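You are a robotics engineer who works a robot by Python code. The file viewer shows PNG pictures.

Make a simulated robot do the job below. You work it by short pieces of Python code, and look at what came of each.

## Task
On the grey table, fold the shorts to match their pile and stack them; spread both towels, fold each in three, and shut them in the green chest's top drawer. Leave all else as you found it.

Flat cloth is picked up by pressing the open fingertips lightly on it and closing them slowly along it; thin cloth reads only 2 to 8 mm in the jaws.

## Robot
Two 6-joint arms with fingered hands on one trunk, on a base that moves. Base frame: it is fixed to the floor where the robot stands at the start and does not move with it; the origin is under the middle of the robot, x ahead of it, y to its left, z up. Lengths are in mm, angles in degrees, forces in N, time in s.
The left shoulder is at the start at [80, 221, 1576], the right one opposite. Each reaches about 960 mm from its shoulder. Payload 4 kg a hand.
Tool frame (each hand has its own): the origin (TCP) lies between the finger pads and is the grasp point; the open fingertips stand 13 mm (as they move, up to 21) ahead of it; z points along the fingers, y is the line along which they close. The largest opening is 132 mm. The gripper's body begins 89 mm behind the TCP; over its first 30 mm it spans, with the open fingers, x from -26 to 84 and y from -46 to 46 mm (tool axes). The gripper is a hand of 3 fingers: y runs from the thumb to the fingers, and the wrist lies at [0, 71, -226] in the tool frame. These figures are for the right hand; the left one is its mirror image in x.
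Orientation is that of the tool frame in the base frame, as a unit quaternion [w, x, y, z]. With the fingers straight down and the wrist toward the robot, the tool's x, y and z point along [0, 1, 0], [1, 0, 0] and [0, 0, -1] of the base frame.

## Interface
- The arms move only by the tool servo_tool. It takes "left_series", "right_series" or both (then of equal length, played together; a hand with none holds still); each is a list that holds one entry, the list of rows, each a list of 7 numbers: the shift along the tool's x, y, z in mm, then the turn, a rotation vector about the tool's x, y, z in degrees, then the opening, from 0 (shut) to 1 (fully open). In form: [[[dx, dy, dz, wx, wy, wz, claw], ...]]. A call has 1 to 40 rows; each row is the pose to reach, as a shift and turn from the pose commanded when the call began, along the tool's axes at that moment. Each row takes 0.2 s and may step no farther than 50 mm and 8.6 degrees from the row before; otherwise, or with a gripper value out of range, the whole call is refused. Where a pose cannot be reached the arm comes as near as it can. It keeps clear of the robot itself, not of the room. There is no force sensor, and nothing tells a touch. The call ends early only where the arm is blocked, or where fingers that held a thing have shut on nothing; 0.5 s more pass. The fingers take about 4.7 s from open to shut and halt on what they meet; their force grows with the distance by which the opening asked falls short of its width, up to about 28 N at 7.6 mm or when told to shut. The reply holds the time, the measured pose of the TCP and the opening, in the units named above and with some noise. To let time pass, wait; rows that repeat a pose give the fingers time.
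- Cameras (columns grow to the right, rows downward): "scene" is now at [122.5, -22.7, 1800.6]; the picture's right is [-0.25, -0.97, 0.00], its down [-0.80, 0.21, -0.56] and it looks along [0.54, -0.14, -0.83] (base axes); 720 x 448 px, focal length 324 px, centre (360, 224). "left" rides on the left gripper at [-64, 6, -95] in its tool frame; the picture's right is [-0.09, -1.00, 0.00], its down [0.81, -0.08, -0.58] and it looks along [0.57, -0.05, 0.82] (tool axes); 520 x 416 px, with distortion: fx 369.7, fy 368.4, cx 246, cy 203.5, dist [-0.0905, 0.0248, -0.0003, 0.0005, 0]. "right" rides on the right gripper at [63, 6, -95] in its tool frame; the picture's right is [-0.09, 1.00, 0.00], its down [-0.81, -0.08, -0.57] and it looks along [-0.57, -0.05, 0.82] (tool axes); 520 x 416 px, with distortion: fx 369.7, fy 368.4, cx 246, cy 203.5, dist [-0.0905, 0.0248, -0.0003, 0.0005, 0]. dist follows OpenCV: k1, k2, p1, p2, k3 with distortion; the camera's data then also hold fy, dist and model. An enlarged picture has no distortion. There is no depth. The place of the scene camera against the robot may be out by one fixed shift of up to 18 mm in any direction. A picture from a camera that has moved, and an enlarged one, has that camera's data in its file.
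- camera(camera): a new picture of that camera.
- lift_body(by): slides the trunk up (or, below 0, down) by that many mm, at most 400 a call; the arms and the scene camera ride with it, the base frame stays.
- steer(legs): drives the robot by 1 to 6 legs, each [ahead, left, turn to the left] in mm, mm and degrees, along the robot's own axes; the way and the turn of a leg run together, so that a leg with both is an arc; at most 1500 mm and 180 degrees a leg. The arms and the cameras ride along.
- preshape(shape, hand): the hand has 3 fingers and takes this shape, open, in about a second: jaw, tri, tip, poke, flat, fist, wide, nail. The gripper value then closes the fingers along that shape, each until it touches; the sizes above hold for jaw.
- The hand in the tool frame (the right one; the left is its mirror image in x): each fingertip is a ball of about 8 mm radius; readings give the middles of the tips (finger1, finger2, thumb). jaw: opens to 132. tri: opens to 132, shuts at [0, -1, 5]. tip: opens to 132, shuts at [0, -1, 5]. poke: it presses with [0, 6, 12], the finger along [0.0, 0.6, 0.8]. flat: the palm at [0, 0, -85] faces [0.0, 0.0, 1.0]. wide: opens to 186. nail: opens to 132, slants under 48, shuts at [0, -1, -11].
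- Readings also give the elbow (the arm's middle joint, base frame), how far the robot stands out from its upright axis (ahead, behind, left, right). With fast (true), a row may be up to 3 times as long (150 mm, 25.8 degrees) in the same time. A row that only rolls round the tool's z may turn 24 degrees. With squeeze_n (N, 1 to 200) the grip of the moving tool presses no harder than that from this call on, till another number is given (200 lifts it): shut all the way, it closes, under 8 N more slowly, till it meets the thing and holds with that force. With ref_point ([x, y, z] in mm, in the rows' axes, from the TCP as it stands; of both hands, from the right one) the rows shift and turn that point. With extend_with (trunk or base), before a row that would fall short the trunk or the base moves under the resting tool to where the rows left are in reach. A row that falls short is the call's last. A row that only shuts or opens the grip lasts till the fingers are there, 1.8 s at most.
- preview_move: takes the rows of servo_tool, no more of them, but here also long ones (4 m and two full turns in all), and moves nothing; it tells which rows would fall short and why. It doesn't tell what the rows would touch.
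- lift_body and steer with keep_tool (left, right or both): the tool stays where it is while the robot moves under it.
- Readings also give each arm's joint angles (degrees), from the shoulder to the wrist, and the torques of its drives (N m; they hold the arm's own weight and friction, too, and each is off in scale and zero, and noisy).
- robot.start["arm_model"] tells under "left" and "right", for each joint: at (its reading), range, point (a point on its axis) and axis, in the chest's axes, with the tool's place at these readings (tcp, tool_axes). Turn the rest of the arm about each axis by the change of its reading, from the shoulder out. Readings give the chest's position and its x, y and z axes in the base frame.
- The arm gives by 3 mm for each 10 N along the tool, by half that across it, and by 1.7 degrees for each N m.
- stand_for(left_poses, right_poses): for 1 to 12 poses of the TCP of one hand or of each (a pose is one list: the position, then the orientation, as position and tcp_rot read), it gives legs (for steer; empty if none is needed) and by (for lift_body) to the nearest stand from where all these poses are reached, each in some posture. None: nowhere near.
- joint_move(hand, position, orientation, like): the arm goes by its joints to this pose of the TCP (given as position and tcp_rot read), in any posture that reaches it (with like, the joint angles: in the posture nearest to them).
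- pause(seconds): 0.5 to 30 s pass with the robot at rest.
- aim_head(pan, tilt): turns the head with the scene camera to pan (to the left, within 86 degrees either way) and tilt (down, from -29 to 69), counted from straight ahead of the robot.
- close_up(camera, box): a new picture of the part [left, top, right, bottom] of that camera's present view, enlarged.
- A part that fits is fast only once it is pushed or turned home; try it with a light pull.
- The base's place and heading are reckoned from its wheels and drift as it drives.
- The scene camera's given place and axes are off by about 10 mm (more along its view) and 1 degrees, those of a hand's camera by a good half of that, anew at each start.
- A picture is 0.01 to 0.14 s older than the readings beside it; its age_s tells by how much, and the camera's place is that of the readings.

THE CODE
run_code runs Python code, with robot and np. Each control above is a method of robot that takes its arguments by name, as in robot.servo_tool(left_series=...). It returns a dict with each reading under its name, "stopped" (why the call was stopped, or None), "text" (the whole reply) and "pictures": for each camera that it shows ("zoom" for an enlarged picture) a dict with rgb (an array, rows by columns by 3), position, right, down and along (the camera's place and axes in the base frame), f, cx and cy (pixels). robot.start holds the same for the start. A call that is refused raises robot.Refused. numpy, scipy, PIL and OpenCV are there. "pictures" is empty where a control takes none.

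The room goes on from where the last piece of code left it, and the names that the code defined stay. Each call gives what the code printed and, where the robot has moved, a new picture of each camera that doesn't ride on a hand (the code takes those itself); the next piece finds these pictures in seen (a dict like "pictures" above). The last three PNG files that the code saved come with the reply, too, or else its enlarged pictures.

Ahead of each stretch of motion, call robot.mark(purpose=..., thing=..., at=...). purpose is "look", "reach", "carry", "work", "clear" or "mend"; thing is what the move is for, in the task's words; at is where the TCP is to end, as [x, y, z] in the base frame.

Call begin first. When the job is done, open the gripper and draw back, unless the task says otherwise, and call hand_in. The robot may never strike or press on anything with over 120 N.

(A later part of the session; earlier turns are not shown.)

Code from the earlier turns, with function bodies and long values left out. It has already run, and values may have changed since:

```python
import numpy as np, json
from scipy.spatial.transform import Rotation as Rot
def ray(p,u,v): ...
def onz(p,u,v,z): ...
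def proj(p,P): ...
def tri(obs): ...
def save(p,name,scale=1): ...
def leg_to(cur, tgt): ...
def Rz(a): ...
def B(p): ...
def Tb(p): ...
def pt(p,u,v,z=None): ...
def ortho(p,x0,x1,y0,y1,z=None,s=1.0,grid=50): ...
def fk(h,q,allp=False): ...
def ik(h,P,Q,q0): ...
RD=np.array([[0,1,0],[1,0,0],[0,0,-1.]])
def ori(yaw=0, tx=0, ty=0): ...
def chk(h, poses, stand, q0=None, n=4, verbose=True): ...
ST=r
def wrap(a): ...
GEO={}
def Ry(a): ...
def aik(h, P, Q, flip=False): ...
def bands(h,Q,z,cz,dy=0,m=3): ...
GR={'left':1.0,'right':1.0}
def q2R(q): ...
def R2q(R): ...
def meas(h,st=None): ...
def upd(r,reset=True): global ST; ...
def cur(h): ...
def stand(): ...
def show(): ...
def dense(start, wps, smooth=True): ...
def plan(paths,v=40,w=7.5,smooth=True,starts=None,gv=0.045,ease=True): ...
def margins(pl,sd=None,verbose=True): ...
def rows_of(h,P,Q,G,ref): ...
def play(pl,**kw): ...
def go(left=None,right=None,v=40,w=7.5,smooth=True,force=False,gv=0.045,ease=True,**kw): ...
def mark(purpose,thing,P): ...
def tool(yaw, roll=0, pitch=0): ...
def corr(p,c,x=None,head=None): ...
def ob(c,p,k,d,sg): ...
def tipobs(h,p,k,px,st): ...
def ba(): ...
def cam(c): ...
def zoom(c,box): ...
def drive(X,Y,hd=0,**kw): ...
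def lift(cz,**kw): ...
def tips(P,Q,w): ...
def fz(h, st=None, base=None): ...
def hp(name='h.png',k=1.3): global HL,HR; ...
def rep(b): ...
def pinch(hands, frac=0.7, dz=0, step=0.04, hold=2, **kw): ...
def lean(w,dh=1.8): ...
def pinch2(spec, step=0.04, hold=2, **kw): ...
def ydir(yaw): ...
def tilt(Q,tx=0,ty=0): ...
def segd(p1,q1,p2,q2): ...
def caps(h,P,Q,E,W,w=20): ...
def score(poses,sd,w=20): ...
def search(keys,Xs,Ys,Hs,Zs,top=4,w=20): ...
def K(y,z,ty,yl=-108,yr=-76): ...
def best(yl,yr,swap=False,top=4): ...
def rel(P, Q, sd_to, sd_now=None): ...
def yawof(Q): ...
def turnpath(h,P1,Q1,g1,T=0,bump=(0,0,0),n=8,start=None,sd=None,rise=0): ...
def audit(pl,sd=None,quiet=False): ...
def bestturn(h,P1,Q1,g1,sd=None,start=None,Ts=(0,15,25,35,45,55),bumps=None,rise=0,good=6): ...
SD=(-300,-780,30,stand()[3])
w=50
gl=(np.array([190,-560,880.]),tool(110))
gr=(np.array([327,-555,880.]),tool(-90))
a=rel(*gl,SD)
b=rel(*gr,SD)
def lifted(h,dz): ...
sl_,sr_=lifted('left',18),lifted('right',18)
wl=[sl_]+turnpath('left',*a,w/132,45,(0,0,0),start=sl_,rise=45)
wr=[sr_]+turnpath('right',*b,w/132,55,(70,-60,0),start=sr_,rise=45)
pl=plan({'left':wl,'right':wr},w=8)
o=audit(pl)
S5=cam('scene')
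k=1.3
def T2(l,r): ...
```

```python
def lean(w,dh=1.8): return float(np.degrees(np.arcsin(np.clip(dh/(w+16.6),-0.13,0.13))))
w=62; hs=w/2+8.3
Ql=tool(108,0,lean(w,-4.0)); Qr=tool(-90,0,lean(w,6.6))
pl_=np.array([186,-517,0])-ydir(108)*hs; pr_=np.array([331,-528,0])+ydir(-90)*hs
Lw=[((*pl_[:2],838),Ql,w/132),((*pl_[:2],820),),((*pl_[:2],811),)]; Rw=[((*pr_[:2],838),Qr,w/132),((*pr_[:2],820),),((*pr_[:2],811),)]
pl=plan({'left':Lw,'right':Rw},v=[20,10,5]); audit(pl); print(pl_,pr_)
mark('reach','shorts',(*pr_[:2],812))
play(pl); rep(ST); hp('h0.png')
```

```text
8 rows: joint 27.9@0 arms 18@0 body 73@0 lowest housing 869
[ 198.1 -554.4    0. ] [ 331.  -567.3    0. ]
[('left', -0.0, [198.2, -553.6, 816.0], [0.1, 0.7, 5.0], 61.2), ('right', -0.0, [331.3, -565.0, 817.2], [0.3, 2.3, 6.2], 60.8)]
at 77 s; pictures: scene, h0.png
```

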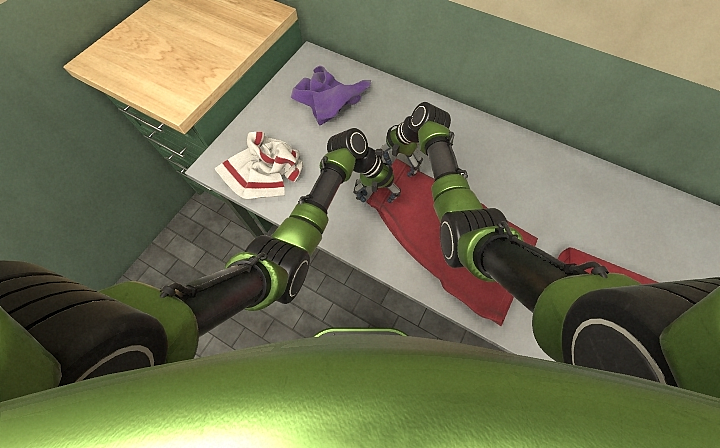

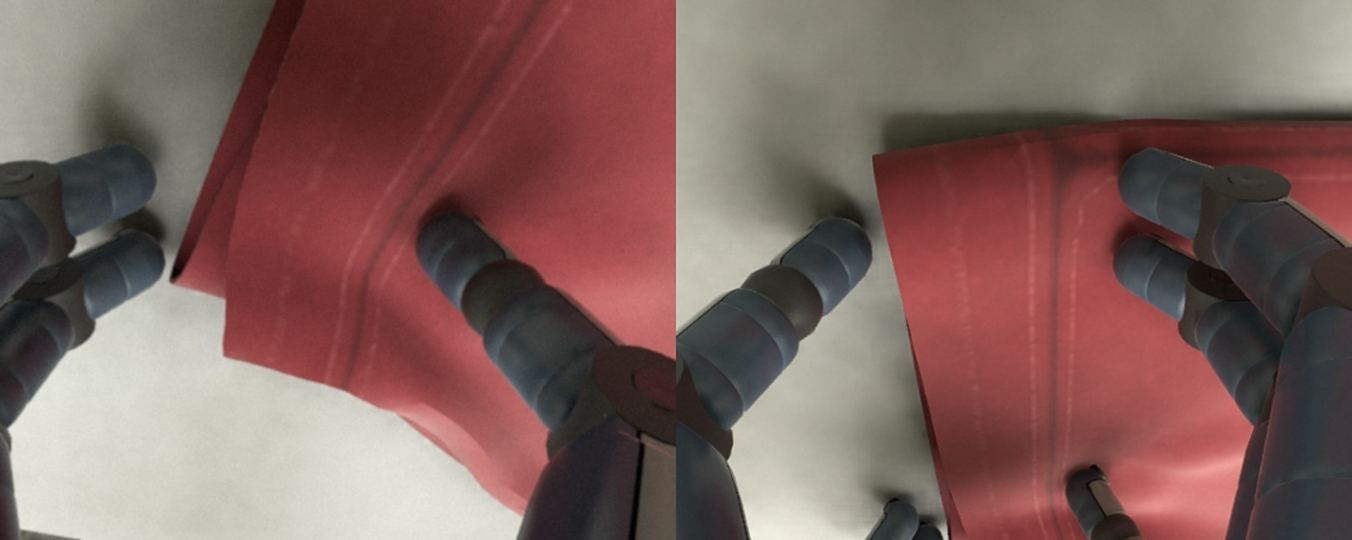

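```python
mark('work','shorts',(331,-590,814))
pinch2({'left':dict(frac=-0.7,dh=-4.5,dz=0.5),'right':dict(frac=0.7,dh=7,dz=1)}); rep(ST); hp()
Z7=zoom('scene',[330,110,470,240]); save(Z7,'z.png',1.3)
```

```text
[('left', -0.0, [204.8, -570.8, 813.8], [0.6, 2.2, 2.3], 14.4), ('right', -0.0, [331.8, -583.8, 815.6], [0.8, 3.1, 3.6], 15.6)]
at 80 s; pictures: scene, h.png, z.png
```

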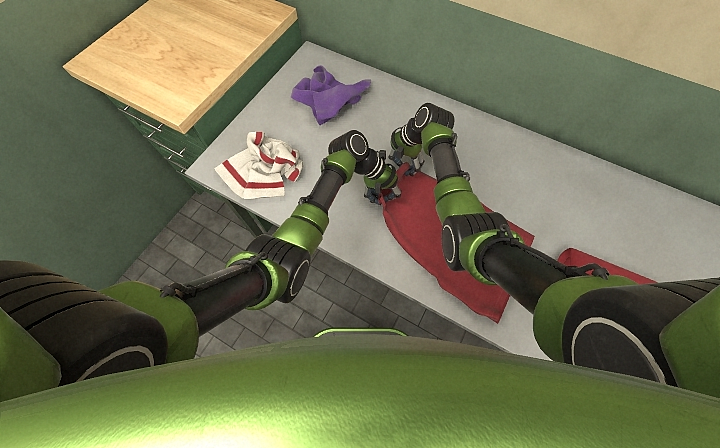

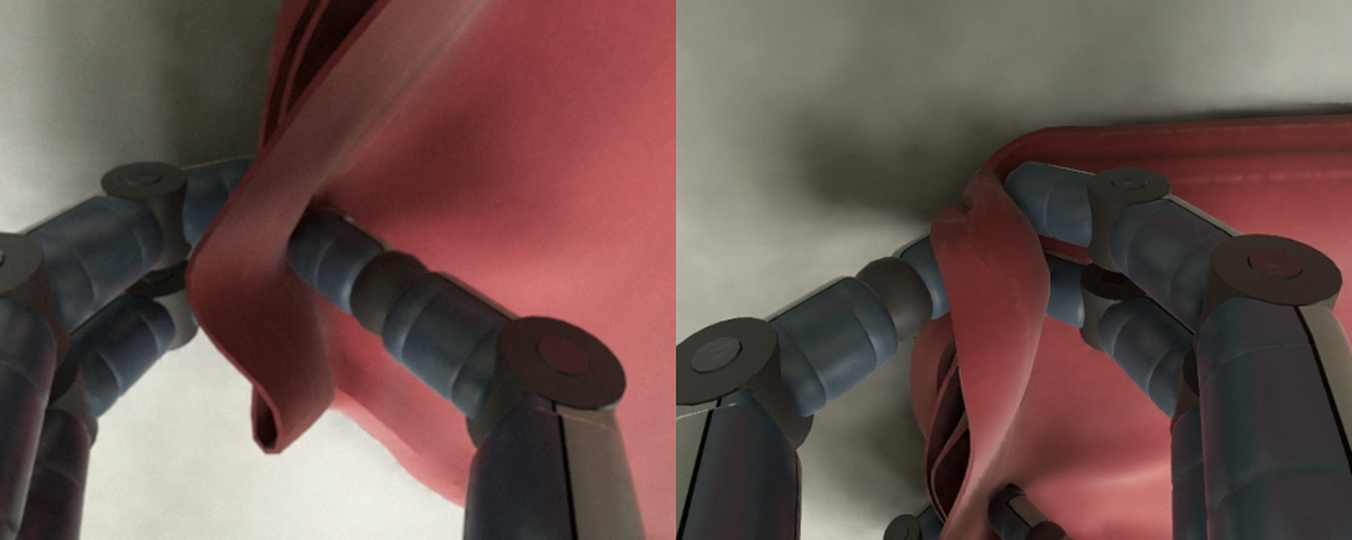

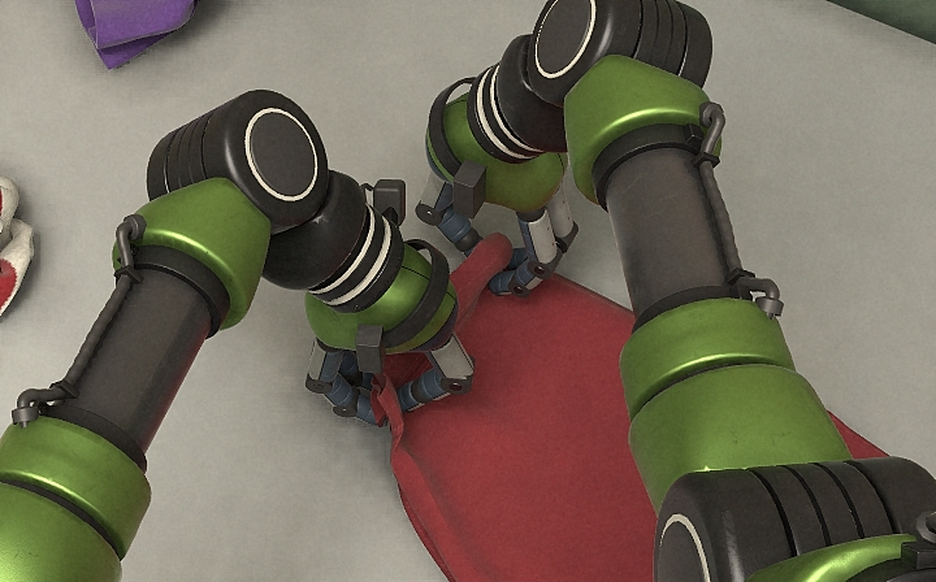

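```python
PL,Ql=cur('left'); PR,Qr=cur('right'); PL=PL*[1,1,0]; PR=PR*[1,1,0]
def both(ds): return dict(left=[(PL+d[:3],tilt(Ql,0,d[3]) if len(d)>3 else Ql) for d in map(np.array,ds)],right=[(PR+d[:3],tilt(Qr,0,d[3]) if len(d)>3 else Qr) for d in map(np.array,ds)])
ds=[(1,15,826),(5,92,828),(5,75,875),(1,10,945)]
pl=plan(both(ds),v=[20,28,25,35]); o=audit(pl)
assert o[:,0].min()>1
mark('work','shorts',PR+ds[-1])
play(pl); show(); hp()
Z7=zoom('scene',[330,110,600,350]); save(Z7,'z.png',1.3)
```

```text
11 rows: joint 15.7@4 arms 18@2 body 86@0 lowest housing 874
left [ 204.9 -562.6  944.9] z-ax [0.03, -0.11, -0.99] y-ax [-0.31, 0.94, -0.12] w 13.7 dev [-0.3  0.4 -0.1] q [-20.5, 22.5, 0.0, 84.5, 46.1, -94.6, 109.0] tq [-1.02, 12.74, 0.3, 7.54, 0.87, -0.06, -0.18]
right [ 331.6 -575.9  944.8] z-ax [0.0, -0.12, -0.99] y-ax [-0.0, -0.99, 0.12] w 14.4 dev [-0.4  1.  -0.2] q [-5.7, 28.7, 0.0, 77.7, 26.5, -86.4, 127.7] tq [0.68, 13.69, -0.15, 5.68, 0.09, 0.28, 0.18]
stand [-298.9 -777.6   28.9 1429.9] t 82.8 stopped None
at 83 s; pictures: scene, h.png, z.png
```

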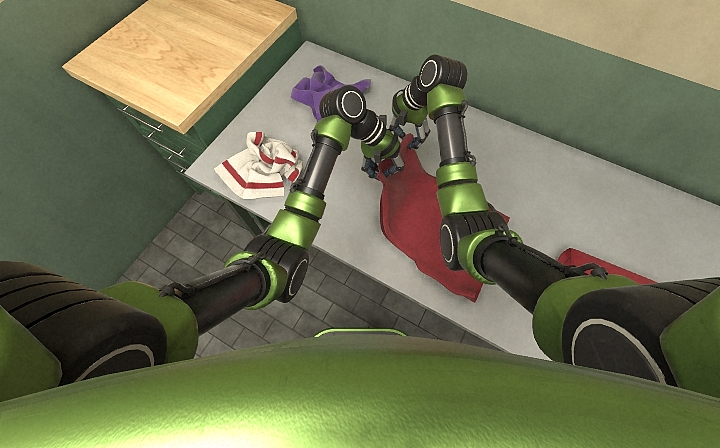

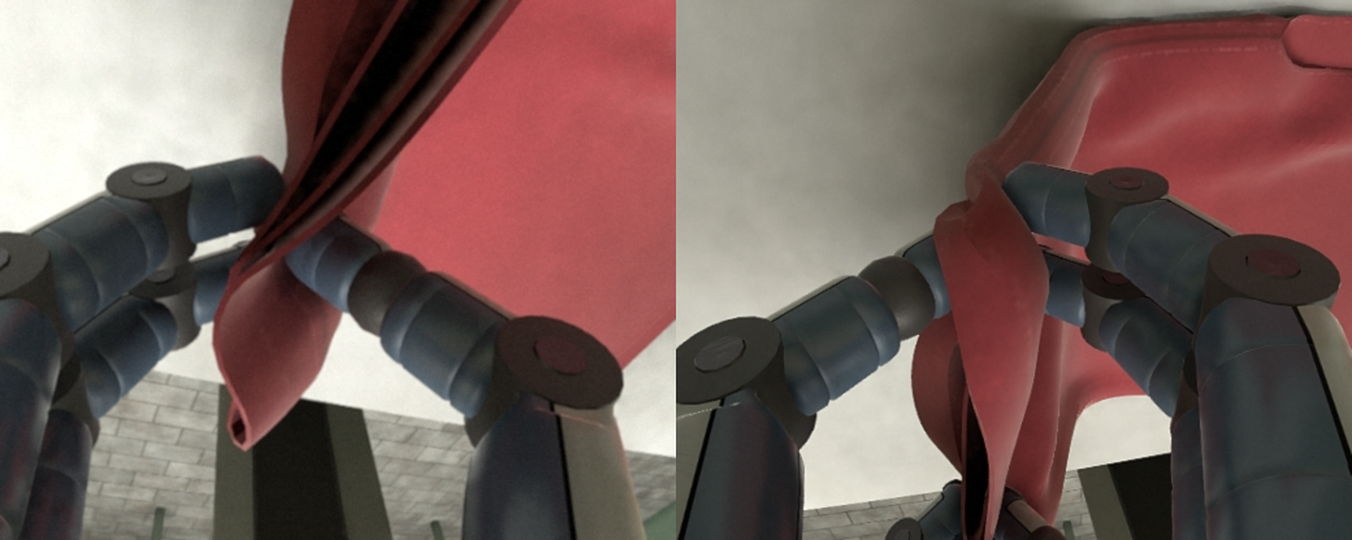

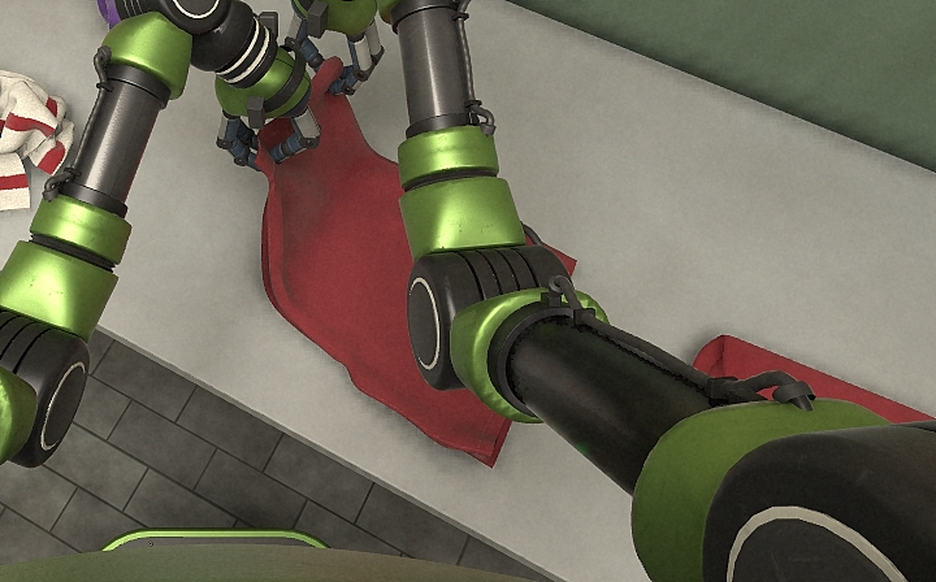

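```python
print('hem',pt(Z7,493/1.3,467/1.3,804),pt(Z7,577/1.3,261/1.3,804),'pile',pt(Z7,722/1.3,336/1.3,830),'edge',pt(Z7,300/1.3,440/1.3))
mark('work','shorts',(320,-850,945))
o=Tb([*ST['robot x, y, heading'][:2],0])
drive(o[0]-12,o[1]-275,stand()[2]); show(); hp()
S5=cam('scene'); Z7=zoom('scene',[300,80,570,320]); save(Z7,'z.png',1.3)
```

```text
hem [  58.2 -927.   804. ] [ 340.2 -927.2  804. ] pile [  312.4 -1094.4   830. ] edge [ -16.2 -730.5  800. ]
drive [-144. -235.    0.] None [ -310.3 -1056.2    28.9  1429.9] [ -314.  -1058.2     0. ]
left [ 194.3 -841.9  944.3] z-ax [0.04, -0.12, -0.99] y-ax [-0.31, 0.94, -0.13] w 13.7 dev None q [-20.4, 22.5, 0.0, 84.4, 46.5, -94.5, 108.7] tq [-1.03, 11.91, 0.32, 7.63, 0.86, -0.07, -0.17]
right [ 321.  -856.   944.6] z-ax [0.0, -0.13, -0.99] y-ax [-0.0, -0.99, 0.13] w 14.4 dev None q [-5.7, 28.8, 0.0, 77.6, 26.5, -86.4, 127.6] tq [-0.17, 12.66, -0.21, 5.48, 0.15, 0.22, 0.18]
stand [ -310.3 -1056.2    28.9  1429.9] t 85.8 stopped None
at 86 s; pictures: scene, h.png, z.png
```

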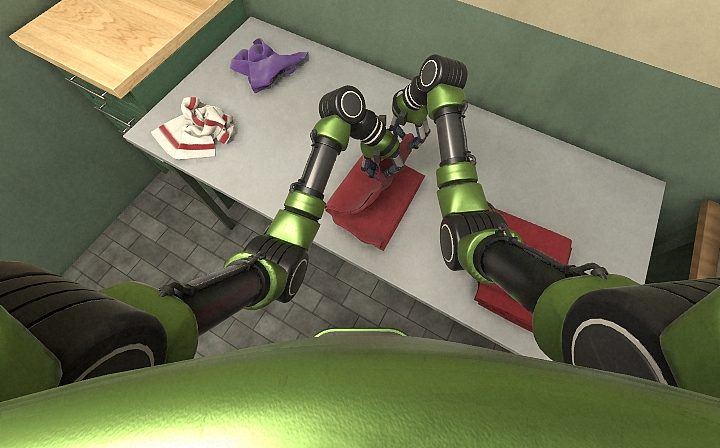

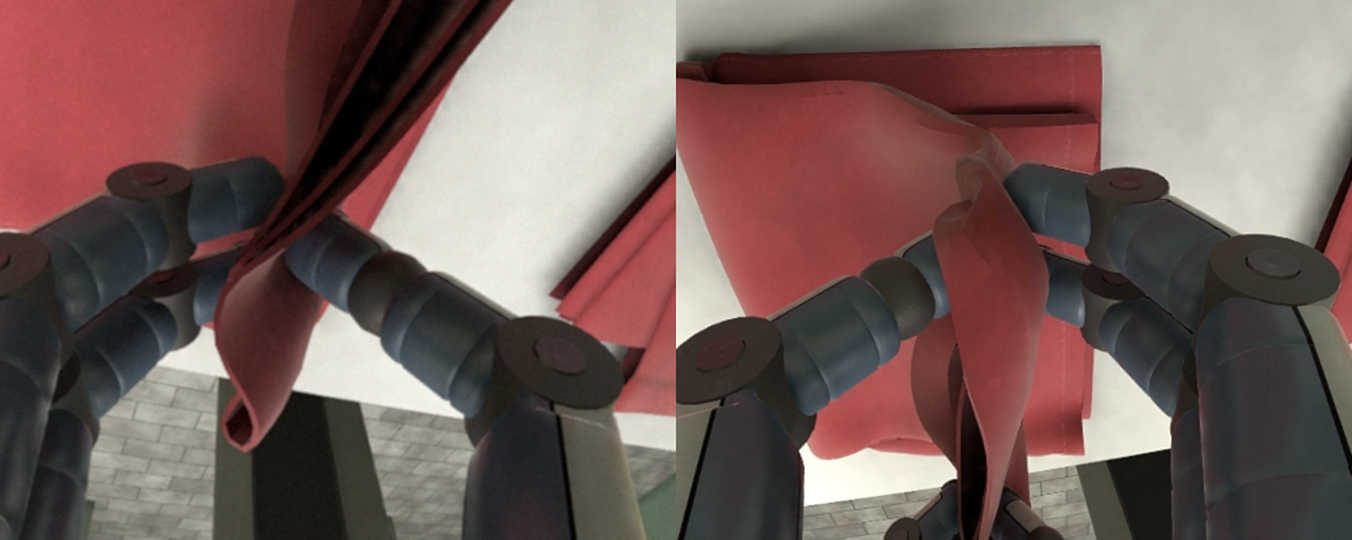

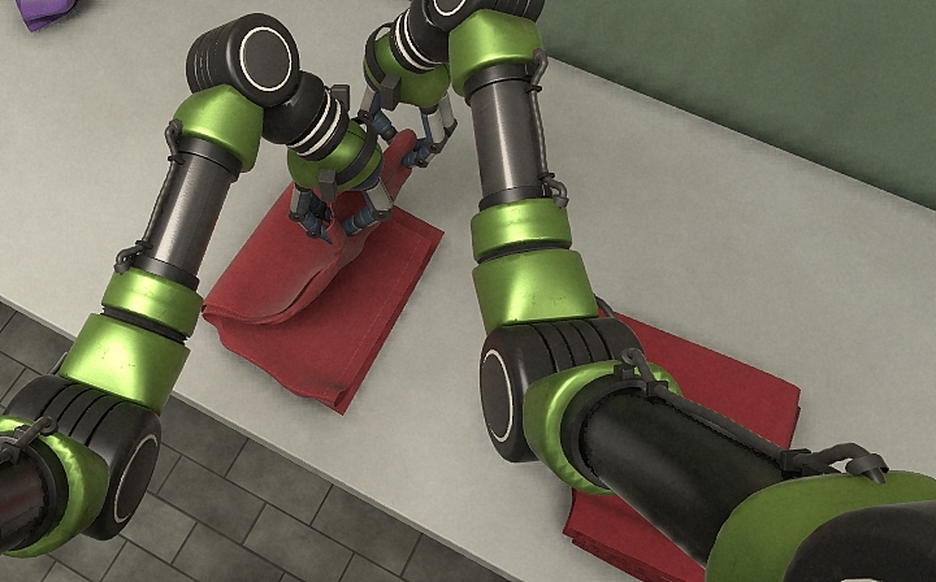

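```python
k=1.3
for n,(u,v,z) in dict(inner_b=(1101,46,803),inner_t=(1099,120,810),outer_b=(1091,417,803),outer_t=(1082,455,812),crotch=(716,55,805)).items(): print(n,pt(HR,(u-676)/k,v/k,z))
print('scene hem',pt(Z7,343/k,414/k,804),pt(Z7,444/k,232/k,804),'fold near',pt(Z7,202/k,312/k,815),'edge',pt(Z7,250/k,440/k))
print('pile L cam',pt(HL,557/k,296/k,815))
save(ortho(Z7,-30,450,-1400,-600,z=808,s=1.4),'o3.png')
```

```text
inner_b [ 334.5 -928.3  803. ]
inner_t [ 300.2 -925.6  810. ]
outer_b [  50.9 -928.7  803. ]
outer_t [  12.6 -919.3  812. ]
crotch [ 353.9 -752.1  805. ]
scene hem [  57.7 -928.9  804. ] [ 340.1 -929.4  804. ] fold near [  87.4 -720.3  815. ] edge [ -20.7 -849.2  800. ]
pile L cam [  132.8 -1070.1   815. ]
at 86 s; pictures: o3.png
```

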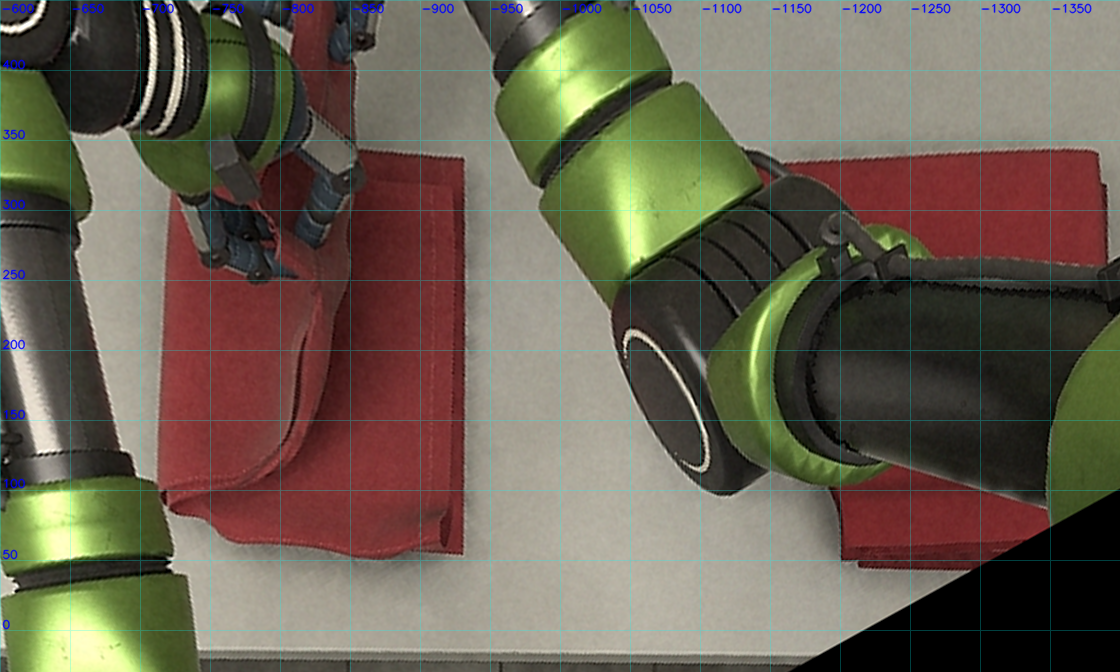

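```python
Ql=cur('left')[1]; Qr=cur('right')[1]
for tl,tr in [(40,35),(30,35),(25,30),(20,25)]:
    L=[((200,-905,910),tilt(Ql,0,tl*0.5)),((205,-945,865),tilt(Ql,0,tl*0.85)),((207,-959,830),tilt(Ql,0,tl))]
    R=[((329,-900,910),tilt(Qr,0,tr*0.5)),((334,-933,865),tilt(Qr,0,tr*0.85)),((337,-946,830),tilt(Qr,0,tr))]
    pl=plan({'left':L,'right':R},v=[32,28,20]); print(tl,tr); o=audit(pl)
```

```text
40 35
9 rows: joint 21.7@0 arms 10@5 body 23@7 lowest housing 872
30 35
8 rows: joint 22.1@0 arms 13@4 body 28@7 lowest housing 876
25 30
8 rows: joint 22.1@0 arms 13@4 body 32@7 lowest housing 880
20 25
8 rows: joint 22.1@0 arms 13@4 body 36@7 lowest housing 883
at 86 s; pictures: none, as the robot has not moved
```

```python
tl,tr=32,35
L=[((198,-905,910),tilt(Ql,0,tl*0.5)),((202,-945,865),tilt(Ql,0,tl*0.85)),((204,-959,830),tilt(Ql,0,tl))]
R=[((329,-900,910),tilt(Qr,0,tr*0.5)),((334,-933,865),tilt(Qr,0,tr*0.85)),((337,-946,830),tilt(Qr,0,tr))]
pl=plan({'left':L,'right':R},v=[32,28,20]); o=audit(pl)
mark('work','shorts',(337,-946,830))
play(pl); show(); hp()
Z7=zoom('scene',[300,120,500,300]); save(Z7,'z.png',1.3); save(ortho(Z7,-30,450,-1100,-600,z=815,s=1.4),'o3.png')
```

```text
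8 rows: joint 22.0@0 arms 15@4 body 25@7 lowest housing 876
left [ 204.6 -960.5  829.7] z-ax [0.04, 0.43, -0.9] y-ax [-0.31, 0.87, 0.4] w 11.8 dev [ 0.6 -1.5 -0.3] q [-46.8, 27.9, 0.0, 59.5, 9.0, -70.6, 120.2] tq [-1.48, 12.51, 0.25, 6.64, 0.68, -0.39, -0.01]
right [ 336.2 -947.4  830.3] z-ax [0.0, 0.47, -0.88] y-ax [0.0, -0.88, -0.47] w 13.3 dev [-0.8 -1.4  0.3] q [17.2, 17.3, 0.0, 64.7, 69.3, -76.1, 86.5] tq [0.51, 11.41, -0.62, 5.21, 0.63, 0.36, -0.09]
stand [ -310.7 -1058.6    28.9  1429.9] t 88.0 stopped None
at 88 s; pictures: scene, h.png, z.png, o3.png
```

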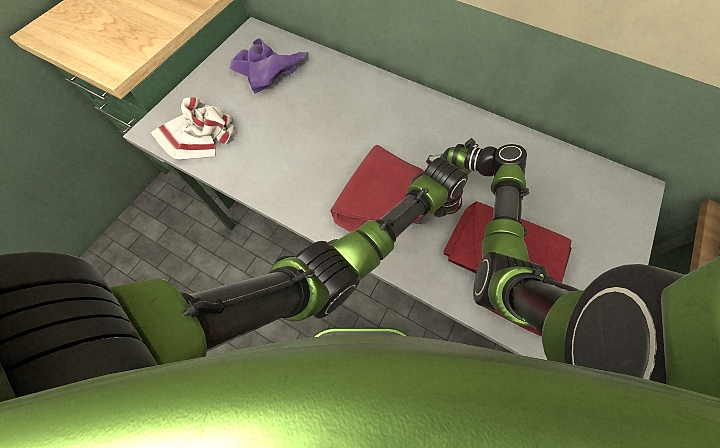

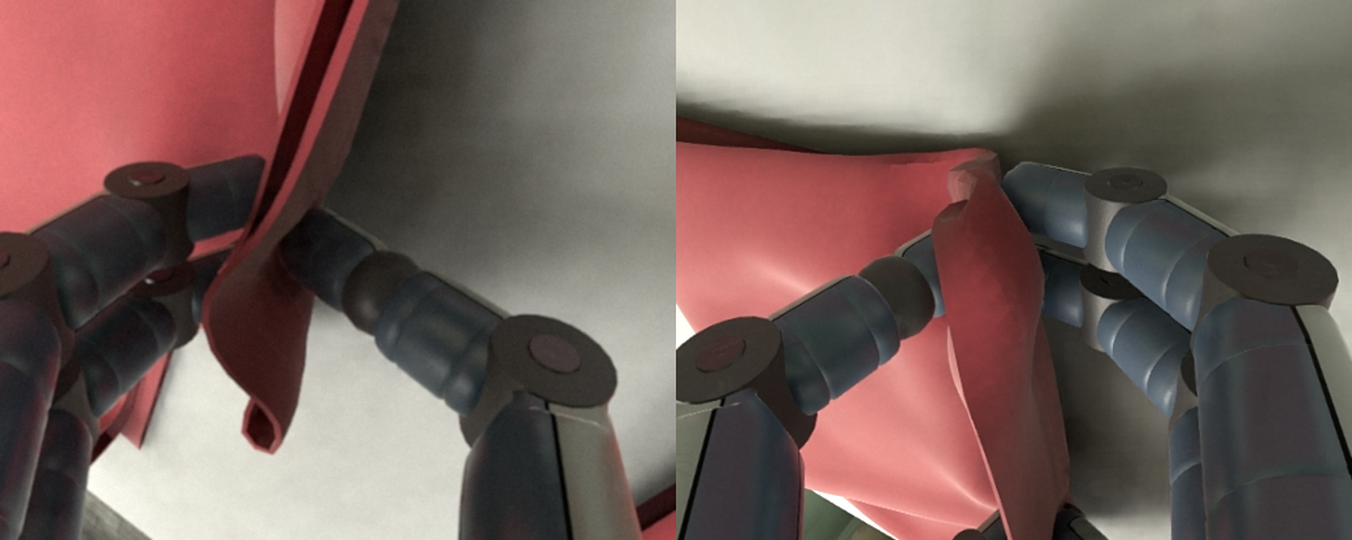

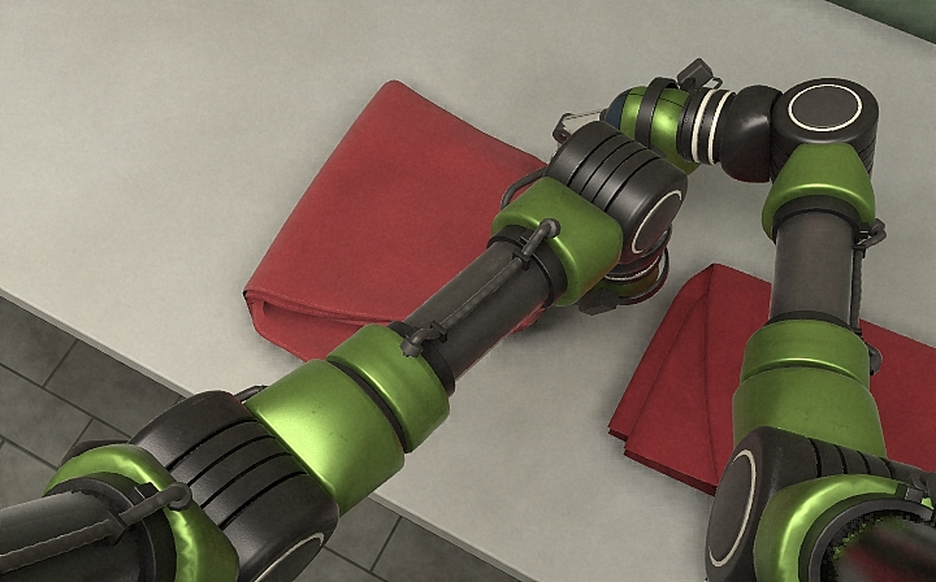

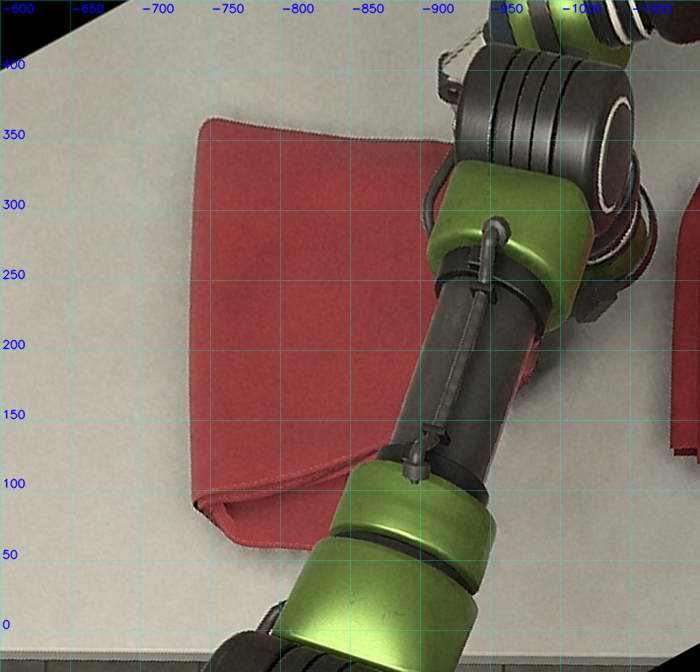

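```python
PL,Ql=cur('left'); PR,Qr=cur('right')
L=[(PL+[0,-8,0],tilt(Ql,0,-10),0.2),(PL+[0,-30,-4],tilt(Ql,0,-22),0.22),(PL+[0,-62,-4],tilt(Ql,0,-25),0.22),(PL+[0,-62,25],None,0.25)]
R=[(PR+[0,-8,0],tilt(Qr,0,-10),0.2),(PR+[0,-32,-4],tilt(Qr,0,-24),0.22),(PR+[0,-74,-4],tilt(Qr,0,-28),0.22),(PR+[0,-74,25],None,0.25)]
pl=plan({'left':L,'right':R},v=16); o=audit(pl)
mark('clear','shorts',R[-1][0])
play(pl); show(); hp()
Z7=zoom('scene',[300,120,500,300]); save(Z7,'z.png',1.3)
```

```text
13 rows: joint 30.0@12 arms 15@6 body 26@0 lowest housing 877
left [  203.9 -1022.    854.9] z-ax [0.04, -0.0, -1.0] y-ax [-0.3, 0.95, -0.01] w 31.9 dev [-0.1 -1.  -0.1] q [-42.7, 25.3, 0.0, 66.7, 35.1, -70.1, 115.1] tq [-0.77, 13.24, 0.3, 7.25, 0.62, 0.08, -0.28]
right [  336.  -1020.4   855.4] z-ax [0.0, -0.0, -1.0] y-ax [0.0, -1.0, 0.0] w 32.3 dev [-1.  -0.4  0.4] q [14.2, 16.4, 0.0, 80.2, 38.4, -85.8, 105.3] tq [-0.07, 9.55, -0.06, 5.98, 0.28, 0.07, 0.16]
stand [ -310.7 -1058.5    28.9  1429.9] t 91.9 stopped None
at 92 s; pictures: scene, h.png, z.png
```

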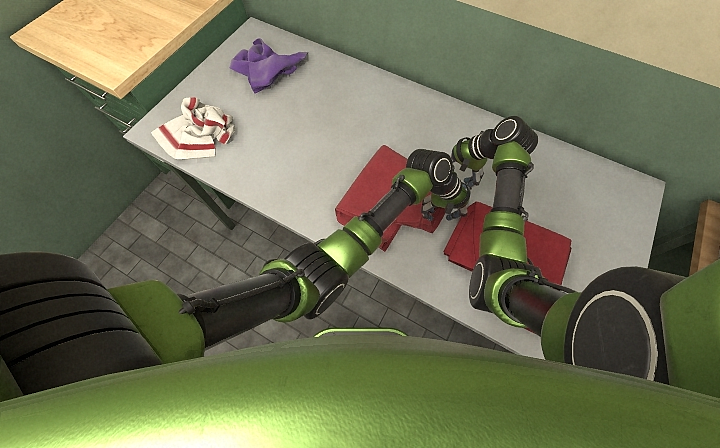

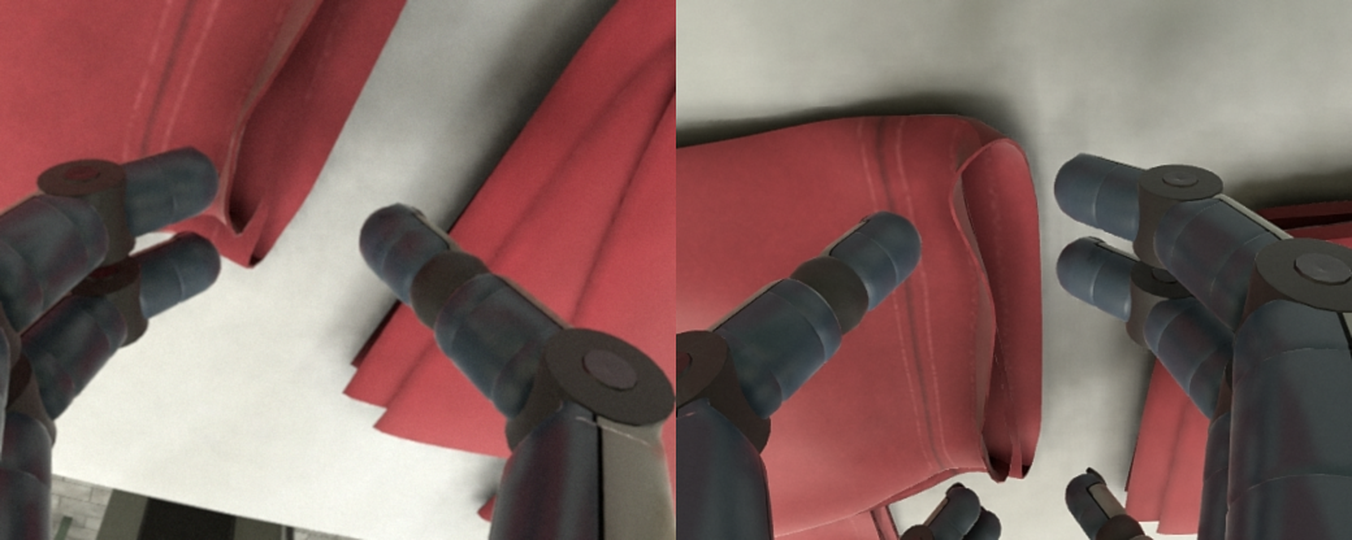

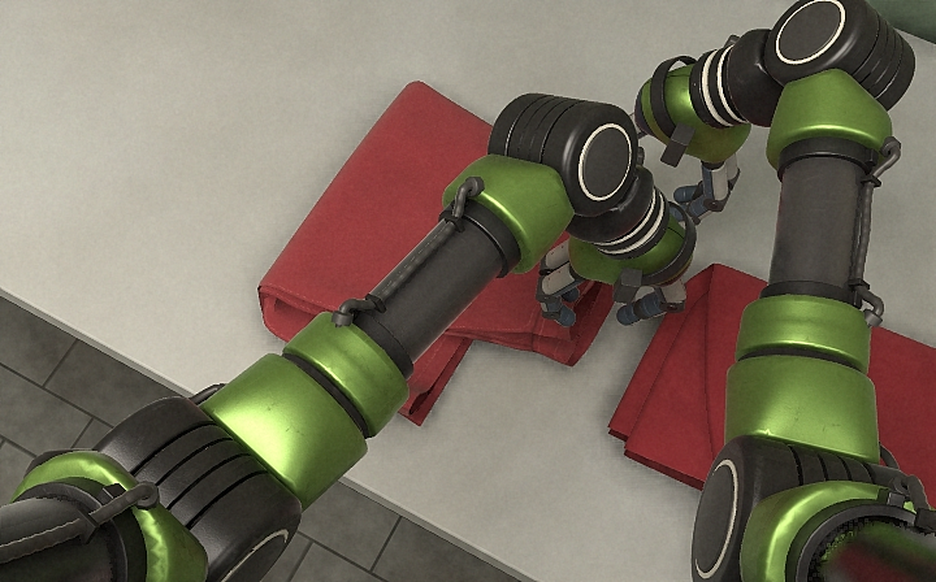

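```python
k=1.3
print('waist corner near',pt(Z7,573/k,366/k,806),pt(HL,250/k,268/k,806),'far',pt(HR,(1030-676)/k,165/k,812),pt(HR,(1041-676)/k,400/k,808))
print('hem',pt(Z7,420/k,426/k,804),pt(HR,(895-676)/k,515/k,806),'fold near',pt(Z7,258/k,290/k,820),'fold far',pt(Z7,412/k,82/k,820))
save(ortho(Z7,-30,450,-1150,-650,z=812,s=1.6),'o3.png')
def KP(cx,cy,z,rot,tl=0,yl=-90,yr=-90,sp=215):
    Rr=Rz(rot); c=np.array([cx,cy,z]); T_=Rr@Rot.from_rotvec(np.radians([tl,0,0])).as_matrix()
    return {'left':(c+Rr@[-sp/2,0,0],T_@tool(yl)),'right':(c+Rr@[sp/2,0,0],T_@tool(yr))}
print('pick'); search([KP(228,-790,820,0),KP(228,-850,1000,0),KP(228,-900,1130,0)],(-350,-310,-270),range(-1250,-900,50),(20,30,45),(1380,1430,1480),5,w=40)
print('lay'); search([KP(60,-1225,1130,-86),KP(200,-1225,1030,-86),KP(305,-1232,855,-86)],(-450,-400,-350,-310),range(-1150,-700,50),(-15,-30,-45),(1380,1430,1480,1530),5,w=40)
```

```text
waist corner near [  171.9 -1029.4   806. ] [  158.2 -1020.8   806. ] far [  337.  -1032.8   812. ] [  219.1 -1032.3   808. ]
hem [  56.9 -935.8  804. ] [ 114.7 -939.8  806. ] fold near [  96.2 -749.9  820. ] fold far [ 367.8 -766.3  820. ]
pick
   none
lay
   (-350, -1000, -15, 1480) joint 3.3 arms 84 body 11
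   (-350, -950, -15, 1480) joint 3.9 arms 80 body 7
   (-310, -1050, -15, 1530) joint 2.7 arms 86 body 7
   (-350, -1050, -15, 1480) joint 0.5 arms 88 body 16
   (-310, -1050, -15, 1480) joint 0.3 arms 87 body 7
at 92 s; pictures: o3.png
```

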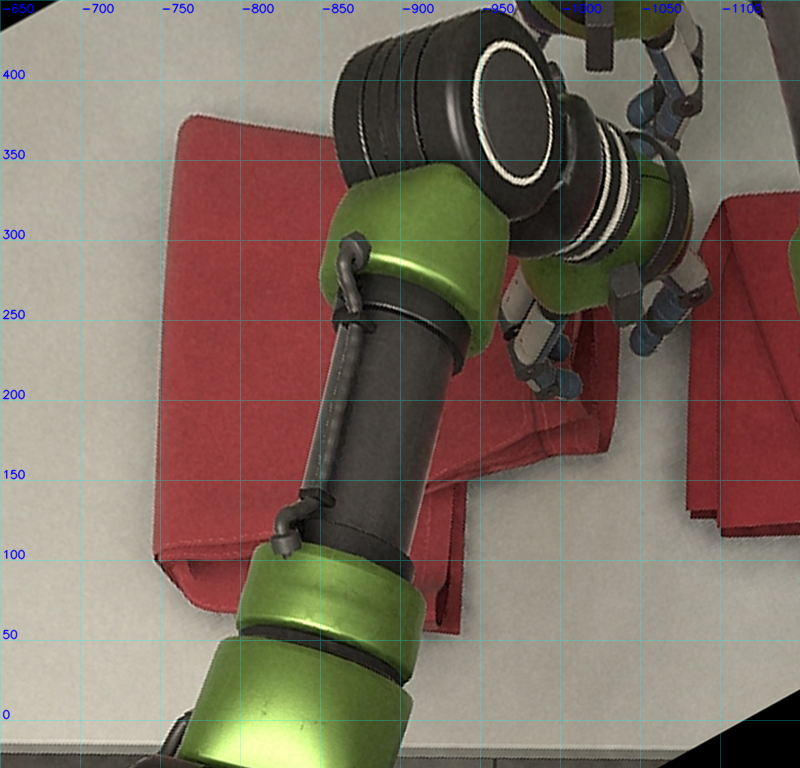

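```python
for z,cy,rot in [(815,-780,-3),(900,-810,-8),(960,-840,-20),(980,-860,-30)]:
    s=score(KP(232,cy,z,rot),stand(),54); print(z,np.round(s[:3]),s[3])
print('pick'); search([KP(232,-775,815,-3),KP(232,-840,965,-25)],(-350,-310,-270),range(-1250,-850,50),(15,29,45),(1380,1430,1480),6,w=54)
print('lay hi'); search([KP(60,-1225,1120,-86),KP(140,-1225,1060,-86)],(-450,-400,-350,-310),range(-1150,-700,50),(0,-15,-30,-45),(1580,),5,w=30)
print('lay lo'); search([KP(170,-1225,985,-86),KP(305,-1232,855,-86),KP(370,-1232,870,-86)],(-450,-400,-350,-310),range(-1150,-700,50),(0,-15,-30,-45),(1430,1480,1530),5,w=30)
```

```text
815 [19. 41. 37.] {'left': array([-30.9,  14.4,  75.8, -40.2, -89.5, -90.9]), 'right': array([ -8.3,  41.6,  31.5,  38.9, -51.6, 111.3])}
900 [16. 31. 31.] {'left': array([ -33.4,   14. ,   90.5,  -40.7,  -98.8, -102.2]), 'right': array([ -5.6,  30.2,  66. ,  30.5, -69.5, 128.5])}
960 [15. 64. 32.] {'left': array([ -34. ,   14.9,   99.6,  -39.2,  -99.5, -116.9]), 'right': array([ -2.4,  24.2,  85.7,  24.3, -77.7, 143.1])}
980 [18. 74. 33.] {'left': array([ -33.8,   15.4,  102.4,  -36. ,  -96.6, -126.3]), 'right': array([ -0.4,  20.2,  95.3,  19.5, -80.1, 152.2])}
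pick
   (-310, -1150, 45, 1430) joint 18.4 arms 55 body 49
   (-310, -1150, 45, 1380) joint 16.0 arms 44 body 56
   (-310, -1100, 29, 1380) joint 14.7 arms 44 body 49
   (-350, -1150, 45, 1380) joint 19.2 arms 43 body 71
   (-310, -1200, 45, 1380) joint 13.2 arms 62 body 76
   (-270, -1150, 45, 1380) joint 12.9 arms 51 body 42
lay hi
   (-450, -850, -30, 1580) joint 22.9 arms 73 body 58
   (-450, -800, -15, 1580) joint 22.6 arms 63 body 56
   (-450, -900, -30, 1580) joint 18.2 arms 76 body 49
   (-400, -750, -30, 1580) joint 22.6 arms 49 body 60
   (-450, -800, -30, 1580) joint 16.2 arms 69 body 70
lay lo
   (-310, -1000, -15, 1430) joint 8.0 arms 83 body 24
   (-310, -950, -15, 1430) joint 13.6 arms 79 body 23
   (-310, -900, -15, 1430) joint 5.7 arms 75 body 25
   (-310, -1050, 0, 1430) joint 4.6 arms 85 body 12
   (-310, -1050, 0, 1480) joint 6.1 arms 85 body 10
at 92 s; pictures: none, as the robot has not moved
```

```python
w=56; hs=w/2+8.3
Qg=tool(-93,0,lean(w,12.0)); print(lean(w,12))
Qg=tool(-93,0,9.5)
thL=np.array([128,-735,0.]); thR=np.array([340,-748,0.])
gl=thL+ydir(-93)*hs+[0,0,875]; gr=thR+ydir(-93)*hs+[0,0,875]; print(gl,gr)
sl_=lifted('left',20); sr_=lifted('right',20)
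wl=[sl_]+bestturn('left',gl,Qg,w/132,start=sl_,bumps=[(0,0,0),(-40,40,0),(40,40,0)],rise=35); wr=[sr_]+turnpath('right',gr,Qg,w/132,0,(90,-40,0),start=sr_,rise=20)
pl=plan({'left':wl,'right':wr},w=8); o=audit(pl); print(o.round(0).T)
```

```text
7.46959231641693
[ 126.1 -771.3  875. ] [ 338.1 -784.3  875. ]
left turn: margin 11.0 tilt 45 bump (0, 0, 0)
30 rows: joint 11.0@22 arms 18@0 body 23@18 lowest housing 928
[[ 28.  27.  27.  27.  28.  28.  27.  25.  23.  21.  20.  20.  18.  17.  17.  16.  14.  14.  13.  12.  11.  11.  11.  11.  12.  13.  15.  16.  18.
   18.]
 [ 18.  23.  39.  53.  68.  79.  91.  92.  97. 102. 110. 120. 129. 140. 153. 157. 150. 143. 136. 126. 116. 104.  96.  86.  74.  64.  57.  49.  41.
   38.]
 [ 32.  30.  28.  28.  29.  28.  27.  27.  27.  26.  25.  25.  25.  24.  24.  23.  23.  23.  23.  23.  24.  24.  26.  28.  30.  33.  38.  43.  48.
   49.]]
at 92 s; pictures: none, as the robot has not moved
```

```python
mark('reach','shorts',gr)
play(pl); show(); hp()
Z7=zoom('scene',[300,120,500,300]); save(Z7,'z.png',1.3)
```

```text
left [ 126.  -771.6  875.4] z-ax [-0.01, -0.16, -0.99] y-ax [-0.05, -0.98, 0.16] w 54.3 dev [-0.1 -0.3  0.4] q [-26.3, 14.4, 0.0, 87.7, -30.7, -97.4, -100.9] tq [-0.87, 10.1, 0.31, 7.39, -0.04, -0.18, -0.25]
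right [ 337.7 -783.8  875.4] z-ax [-0.01, -0.16, -0.99] y-ax [-0.05, -0.99, 0.16] w 54.3 dev [-0.4  0.4  0.4] q [-11.1, 41.3, 0.0, 44.7, 24.0, -65.8, 127.0] tq [0.5, 14.52, -0.38, 5.47, 0.14, 0.15, 0.17]
stand [ -310.7 -1056.7    28.9  1429.9] t 99.0 stopped None
at 99 s; pictures: scene, h.png, z.png
```

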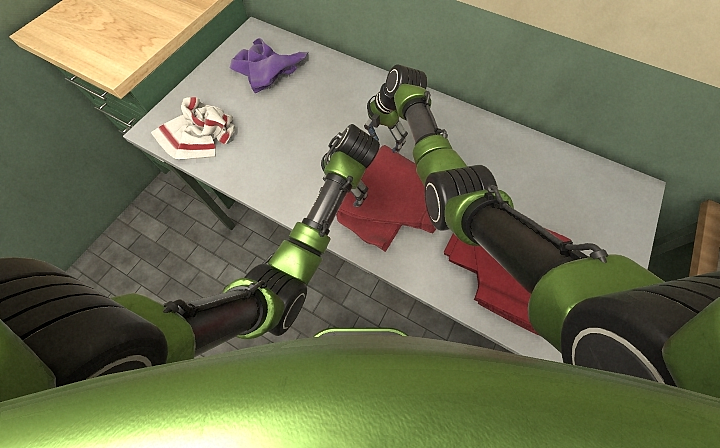

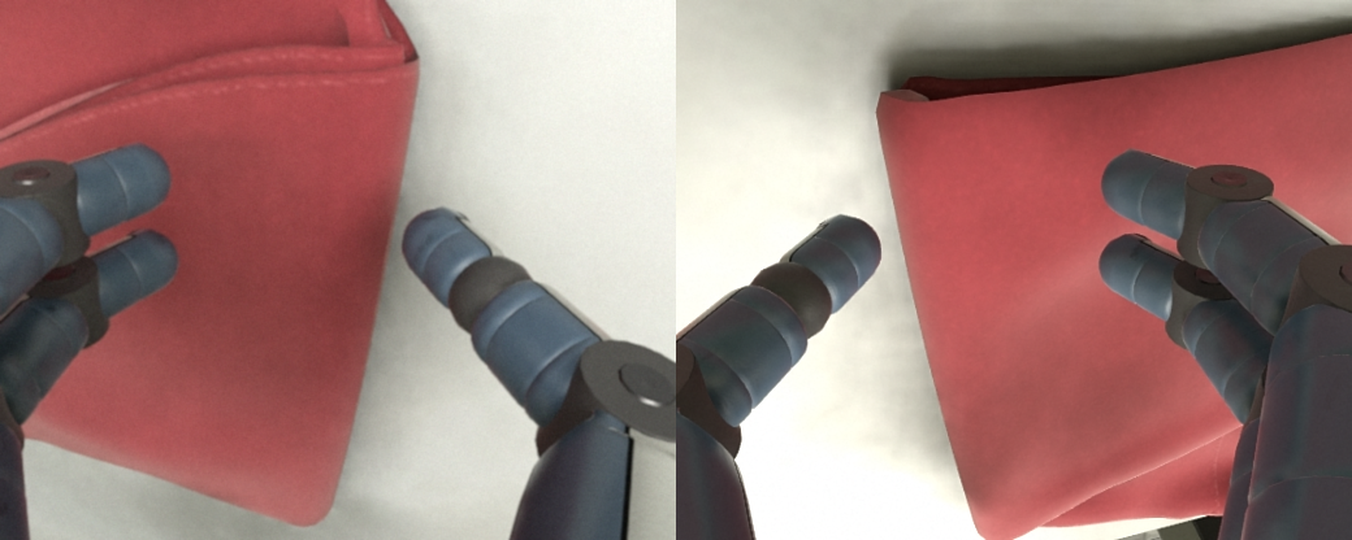

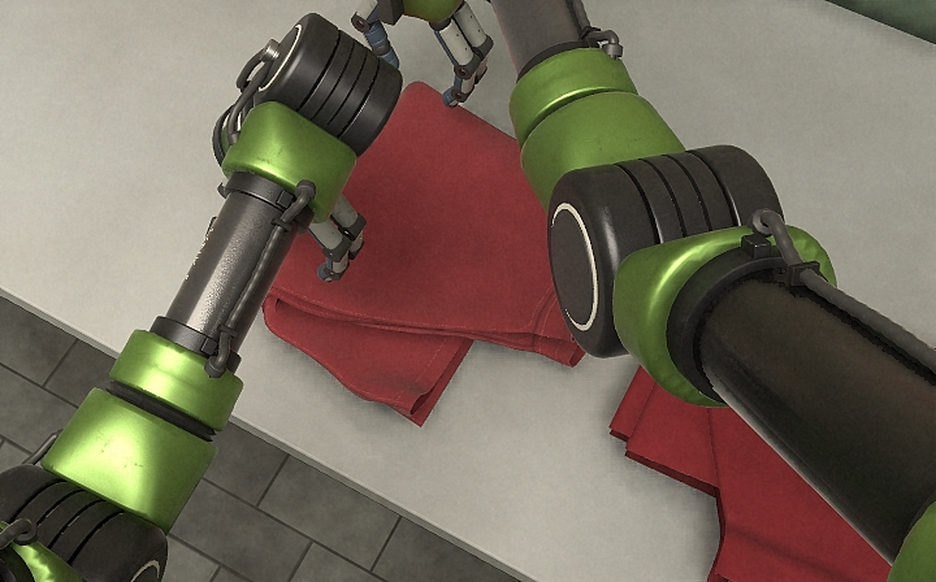

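```python
k=1.3
for z in (818,830): print(z,'L',pt(HL,420/k,62/k,z),pt(HL,385/k,260/k,z),pt(HL,330/k,510/k,z),'R',pt(HR,(877-676)/k,110/k,z),pt(HR,(915-676)/k,270/k,z),pt(HR,(975-676)/k,525/k,z))
Qg=tool(-93,0,11.5)
eL=pt(HL,402/k,160/k,820); eR=pt(HR,(890-676)/k,165/k,820); print(eL,eR)
thL=np.array([128,eL[1]+12,0.]); thR=np.array([338,eR[1]+12,0.])
gl=thL+ydir(-93)*hs; gr=thR+ydir(-93)*hs; print(gl,gr)
mark('reach','shorts',gr+[0,0,817])
go(left=[(gl+[0,0,845],Qg),(gl+[0,0,826],),(gl+[0,0,816],)],right=[(gr+[0,0,845],Qg),(gr+[0,0,826],),(gr+[0,0,816],)],v=[18,10,5]); rep(ST); hp('h0.png')
```

```text
818 L [  94.3 -744.8  818. ] [ 165.9 -747.5  818. ] [ 356.3 -759.6  818. ] R [ 359.  -760.1  818. ] [ 296.9 -757.2  818. ] [  94.9 -745.2  818. ]
830 L [  92.  -745.3  830. ] [ 157.9 -747.7  830. ] [ 333.2 -758.9  830. ] R [ 362.2 -761.6  830. ] [ 305.  -758.9  830. ] [ 118.7 -747.7  830. ]
[ 124.8 -746.3  820. ] [ 341.1 -759.6  820. ]
[ 126.1 -770.6    0. ] [ 336.1 -783.8    0. ]
left 8 rows; min margin 18.9 at row 0 [ 126.1 -771.1  869.5] [ -26.   15.   86.  -30.  -96. -100.] end q [-25.  15.  77. -28. -88. -97.] 
right 8 rows; min margin -8.3 at row 7 [ 336.1 -783.8  816. ] None end q None 
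Traceback (most recent call last):
  File "code54", line 9, in <module>
    go(left=[(gl+[0,0,845],Qg),(gl+[0,0,826],),(gl+[0,0,816],)],right=[(gr+[0,0,845],Qg),(gr+[0,0,826],),(gr+[0,0,816],)],v=[18,10,5]); rep(ST); hp('h0.png')
    ~~^^^^^^^^^^^^^^^^^^^^^^^^^^^^^^^^^^^^^^^^^^^^^^^^^^^^^^^^^^^^^^^^^^^^^^^^^^^^^^^^^^^^^^^^^^^^^^^^^^^^^^^^^^^^^^^^^^^^^^^^^^^^^^^^
  File "code11", line 78, in go
    margins(pl); raise RuntimeError('out of reach')
                 ^^^^^^^^^^^^^^^^^^^^^^^^^^^^^^^^^^
RuntimeError: out of reach
at 99 s; pictures: none, as the robot has not moved
```

```python
lift(1400)
go(left=[(gl+[0,0,828],Qg),(gl+[0,0,816],)],right=[(gr+[0,0,828],Qg),(gr+[0,0,816],)],v=[10,5]); rep(ST); hp('h0.png')
```

```text
lift None [ -310.2 -1056.4    28.9  1399.9]
[('left', -0.0, [125.7, -769.0, 820.4], [-0.4, 1.6, 4.4], 54.3), ('right', -0.0, [336.0, -782.6, 820.7], [-0.1, 1.2, 4.7], 53.6)]
at 102 s; pictures: scene, h0.png
```

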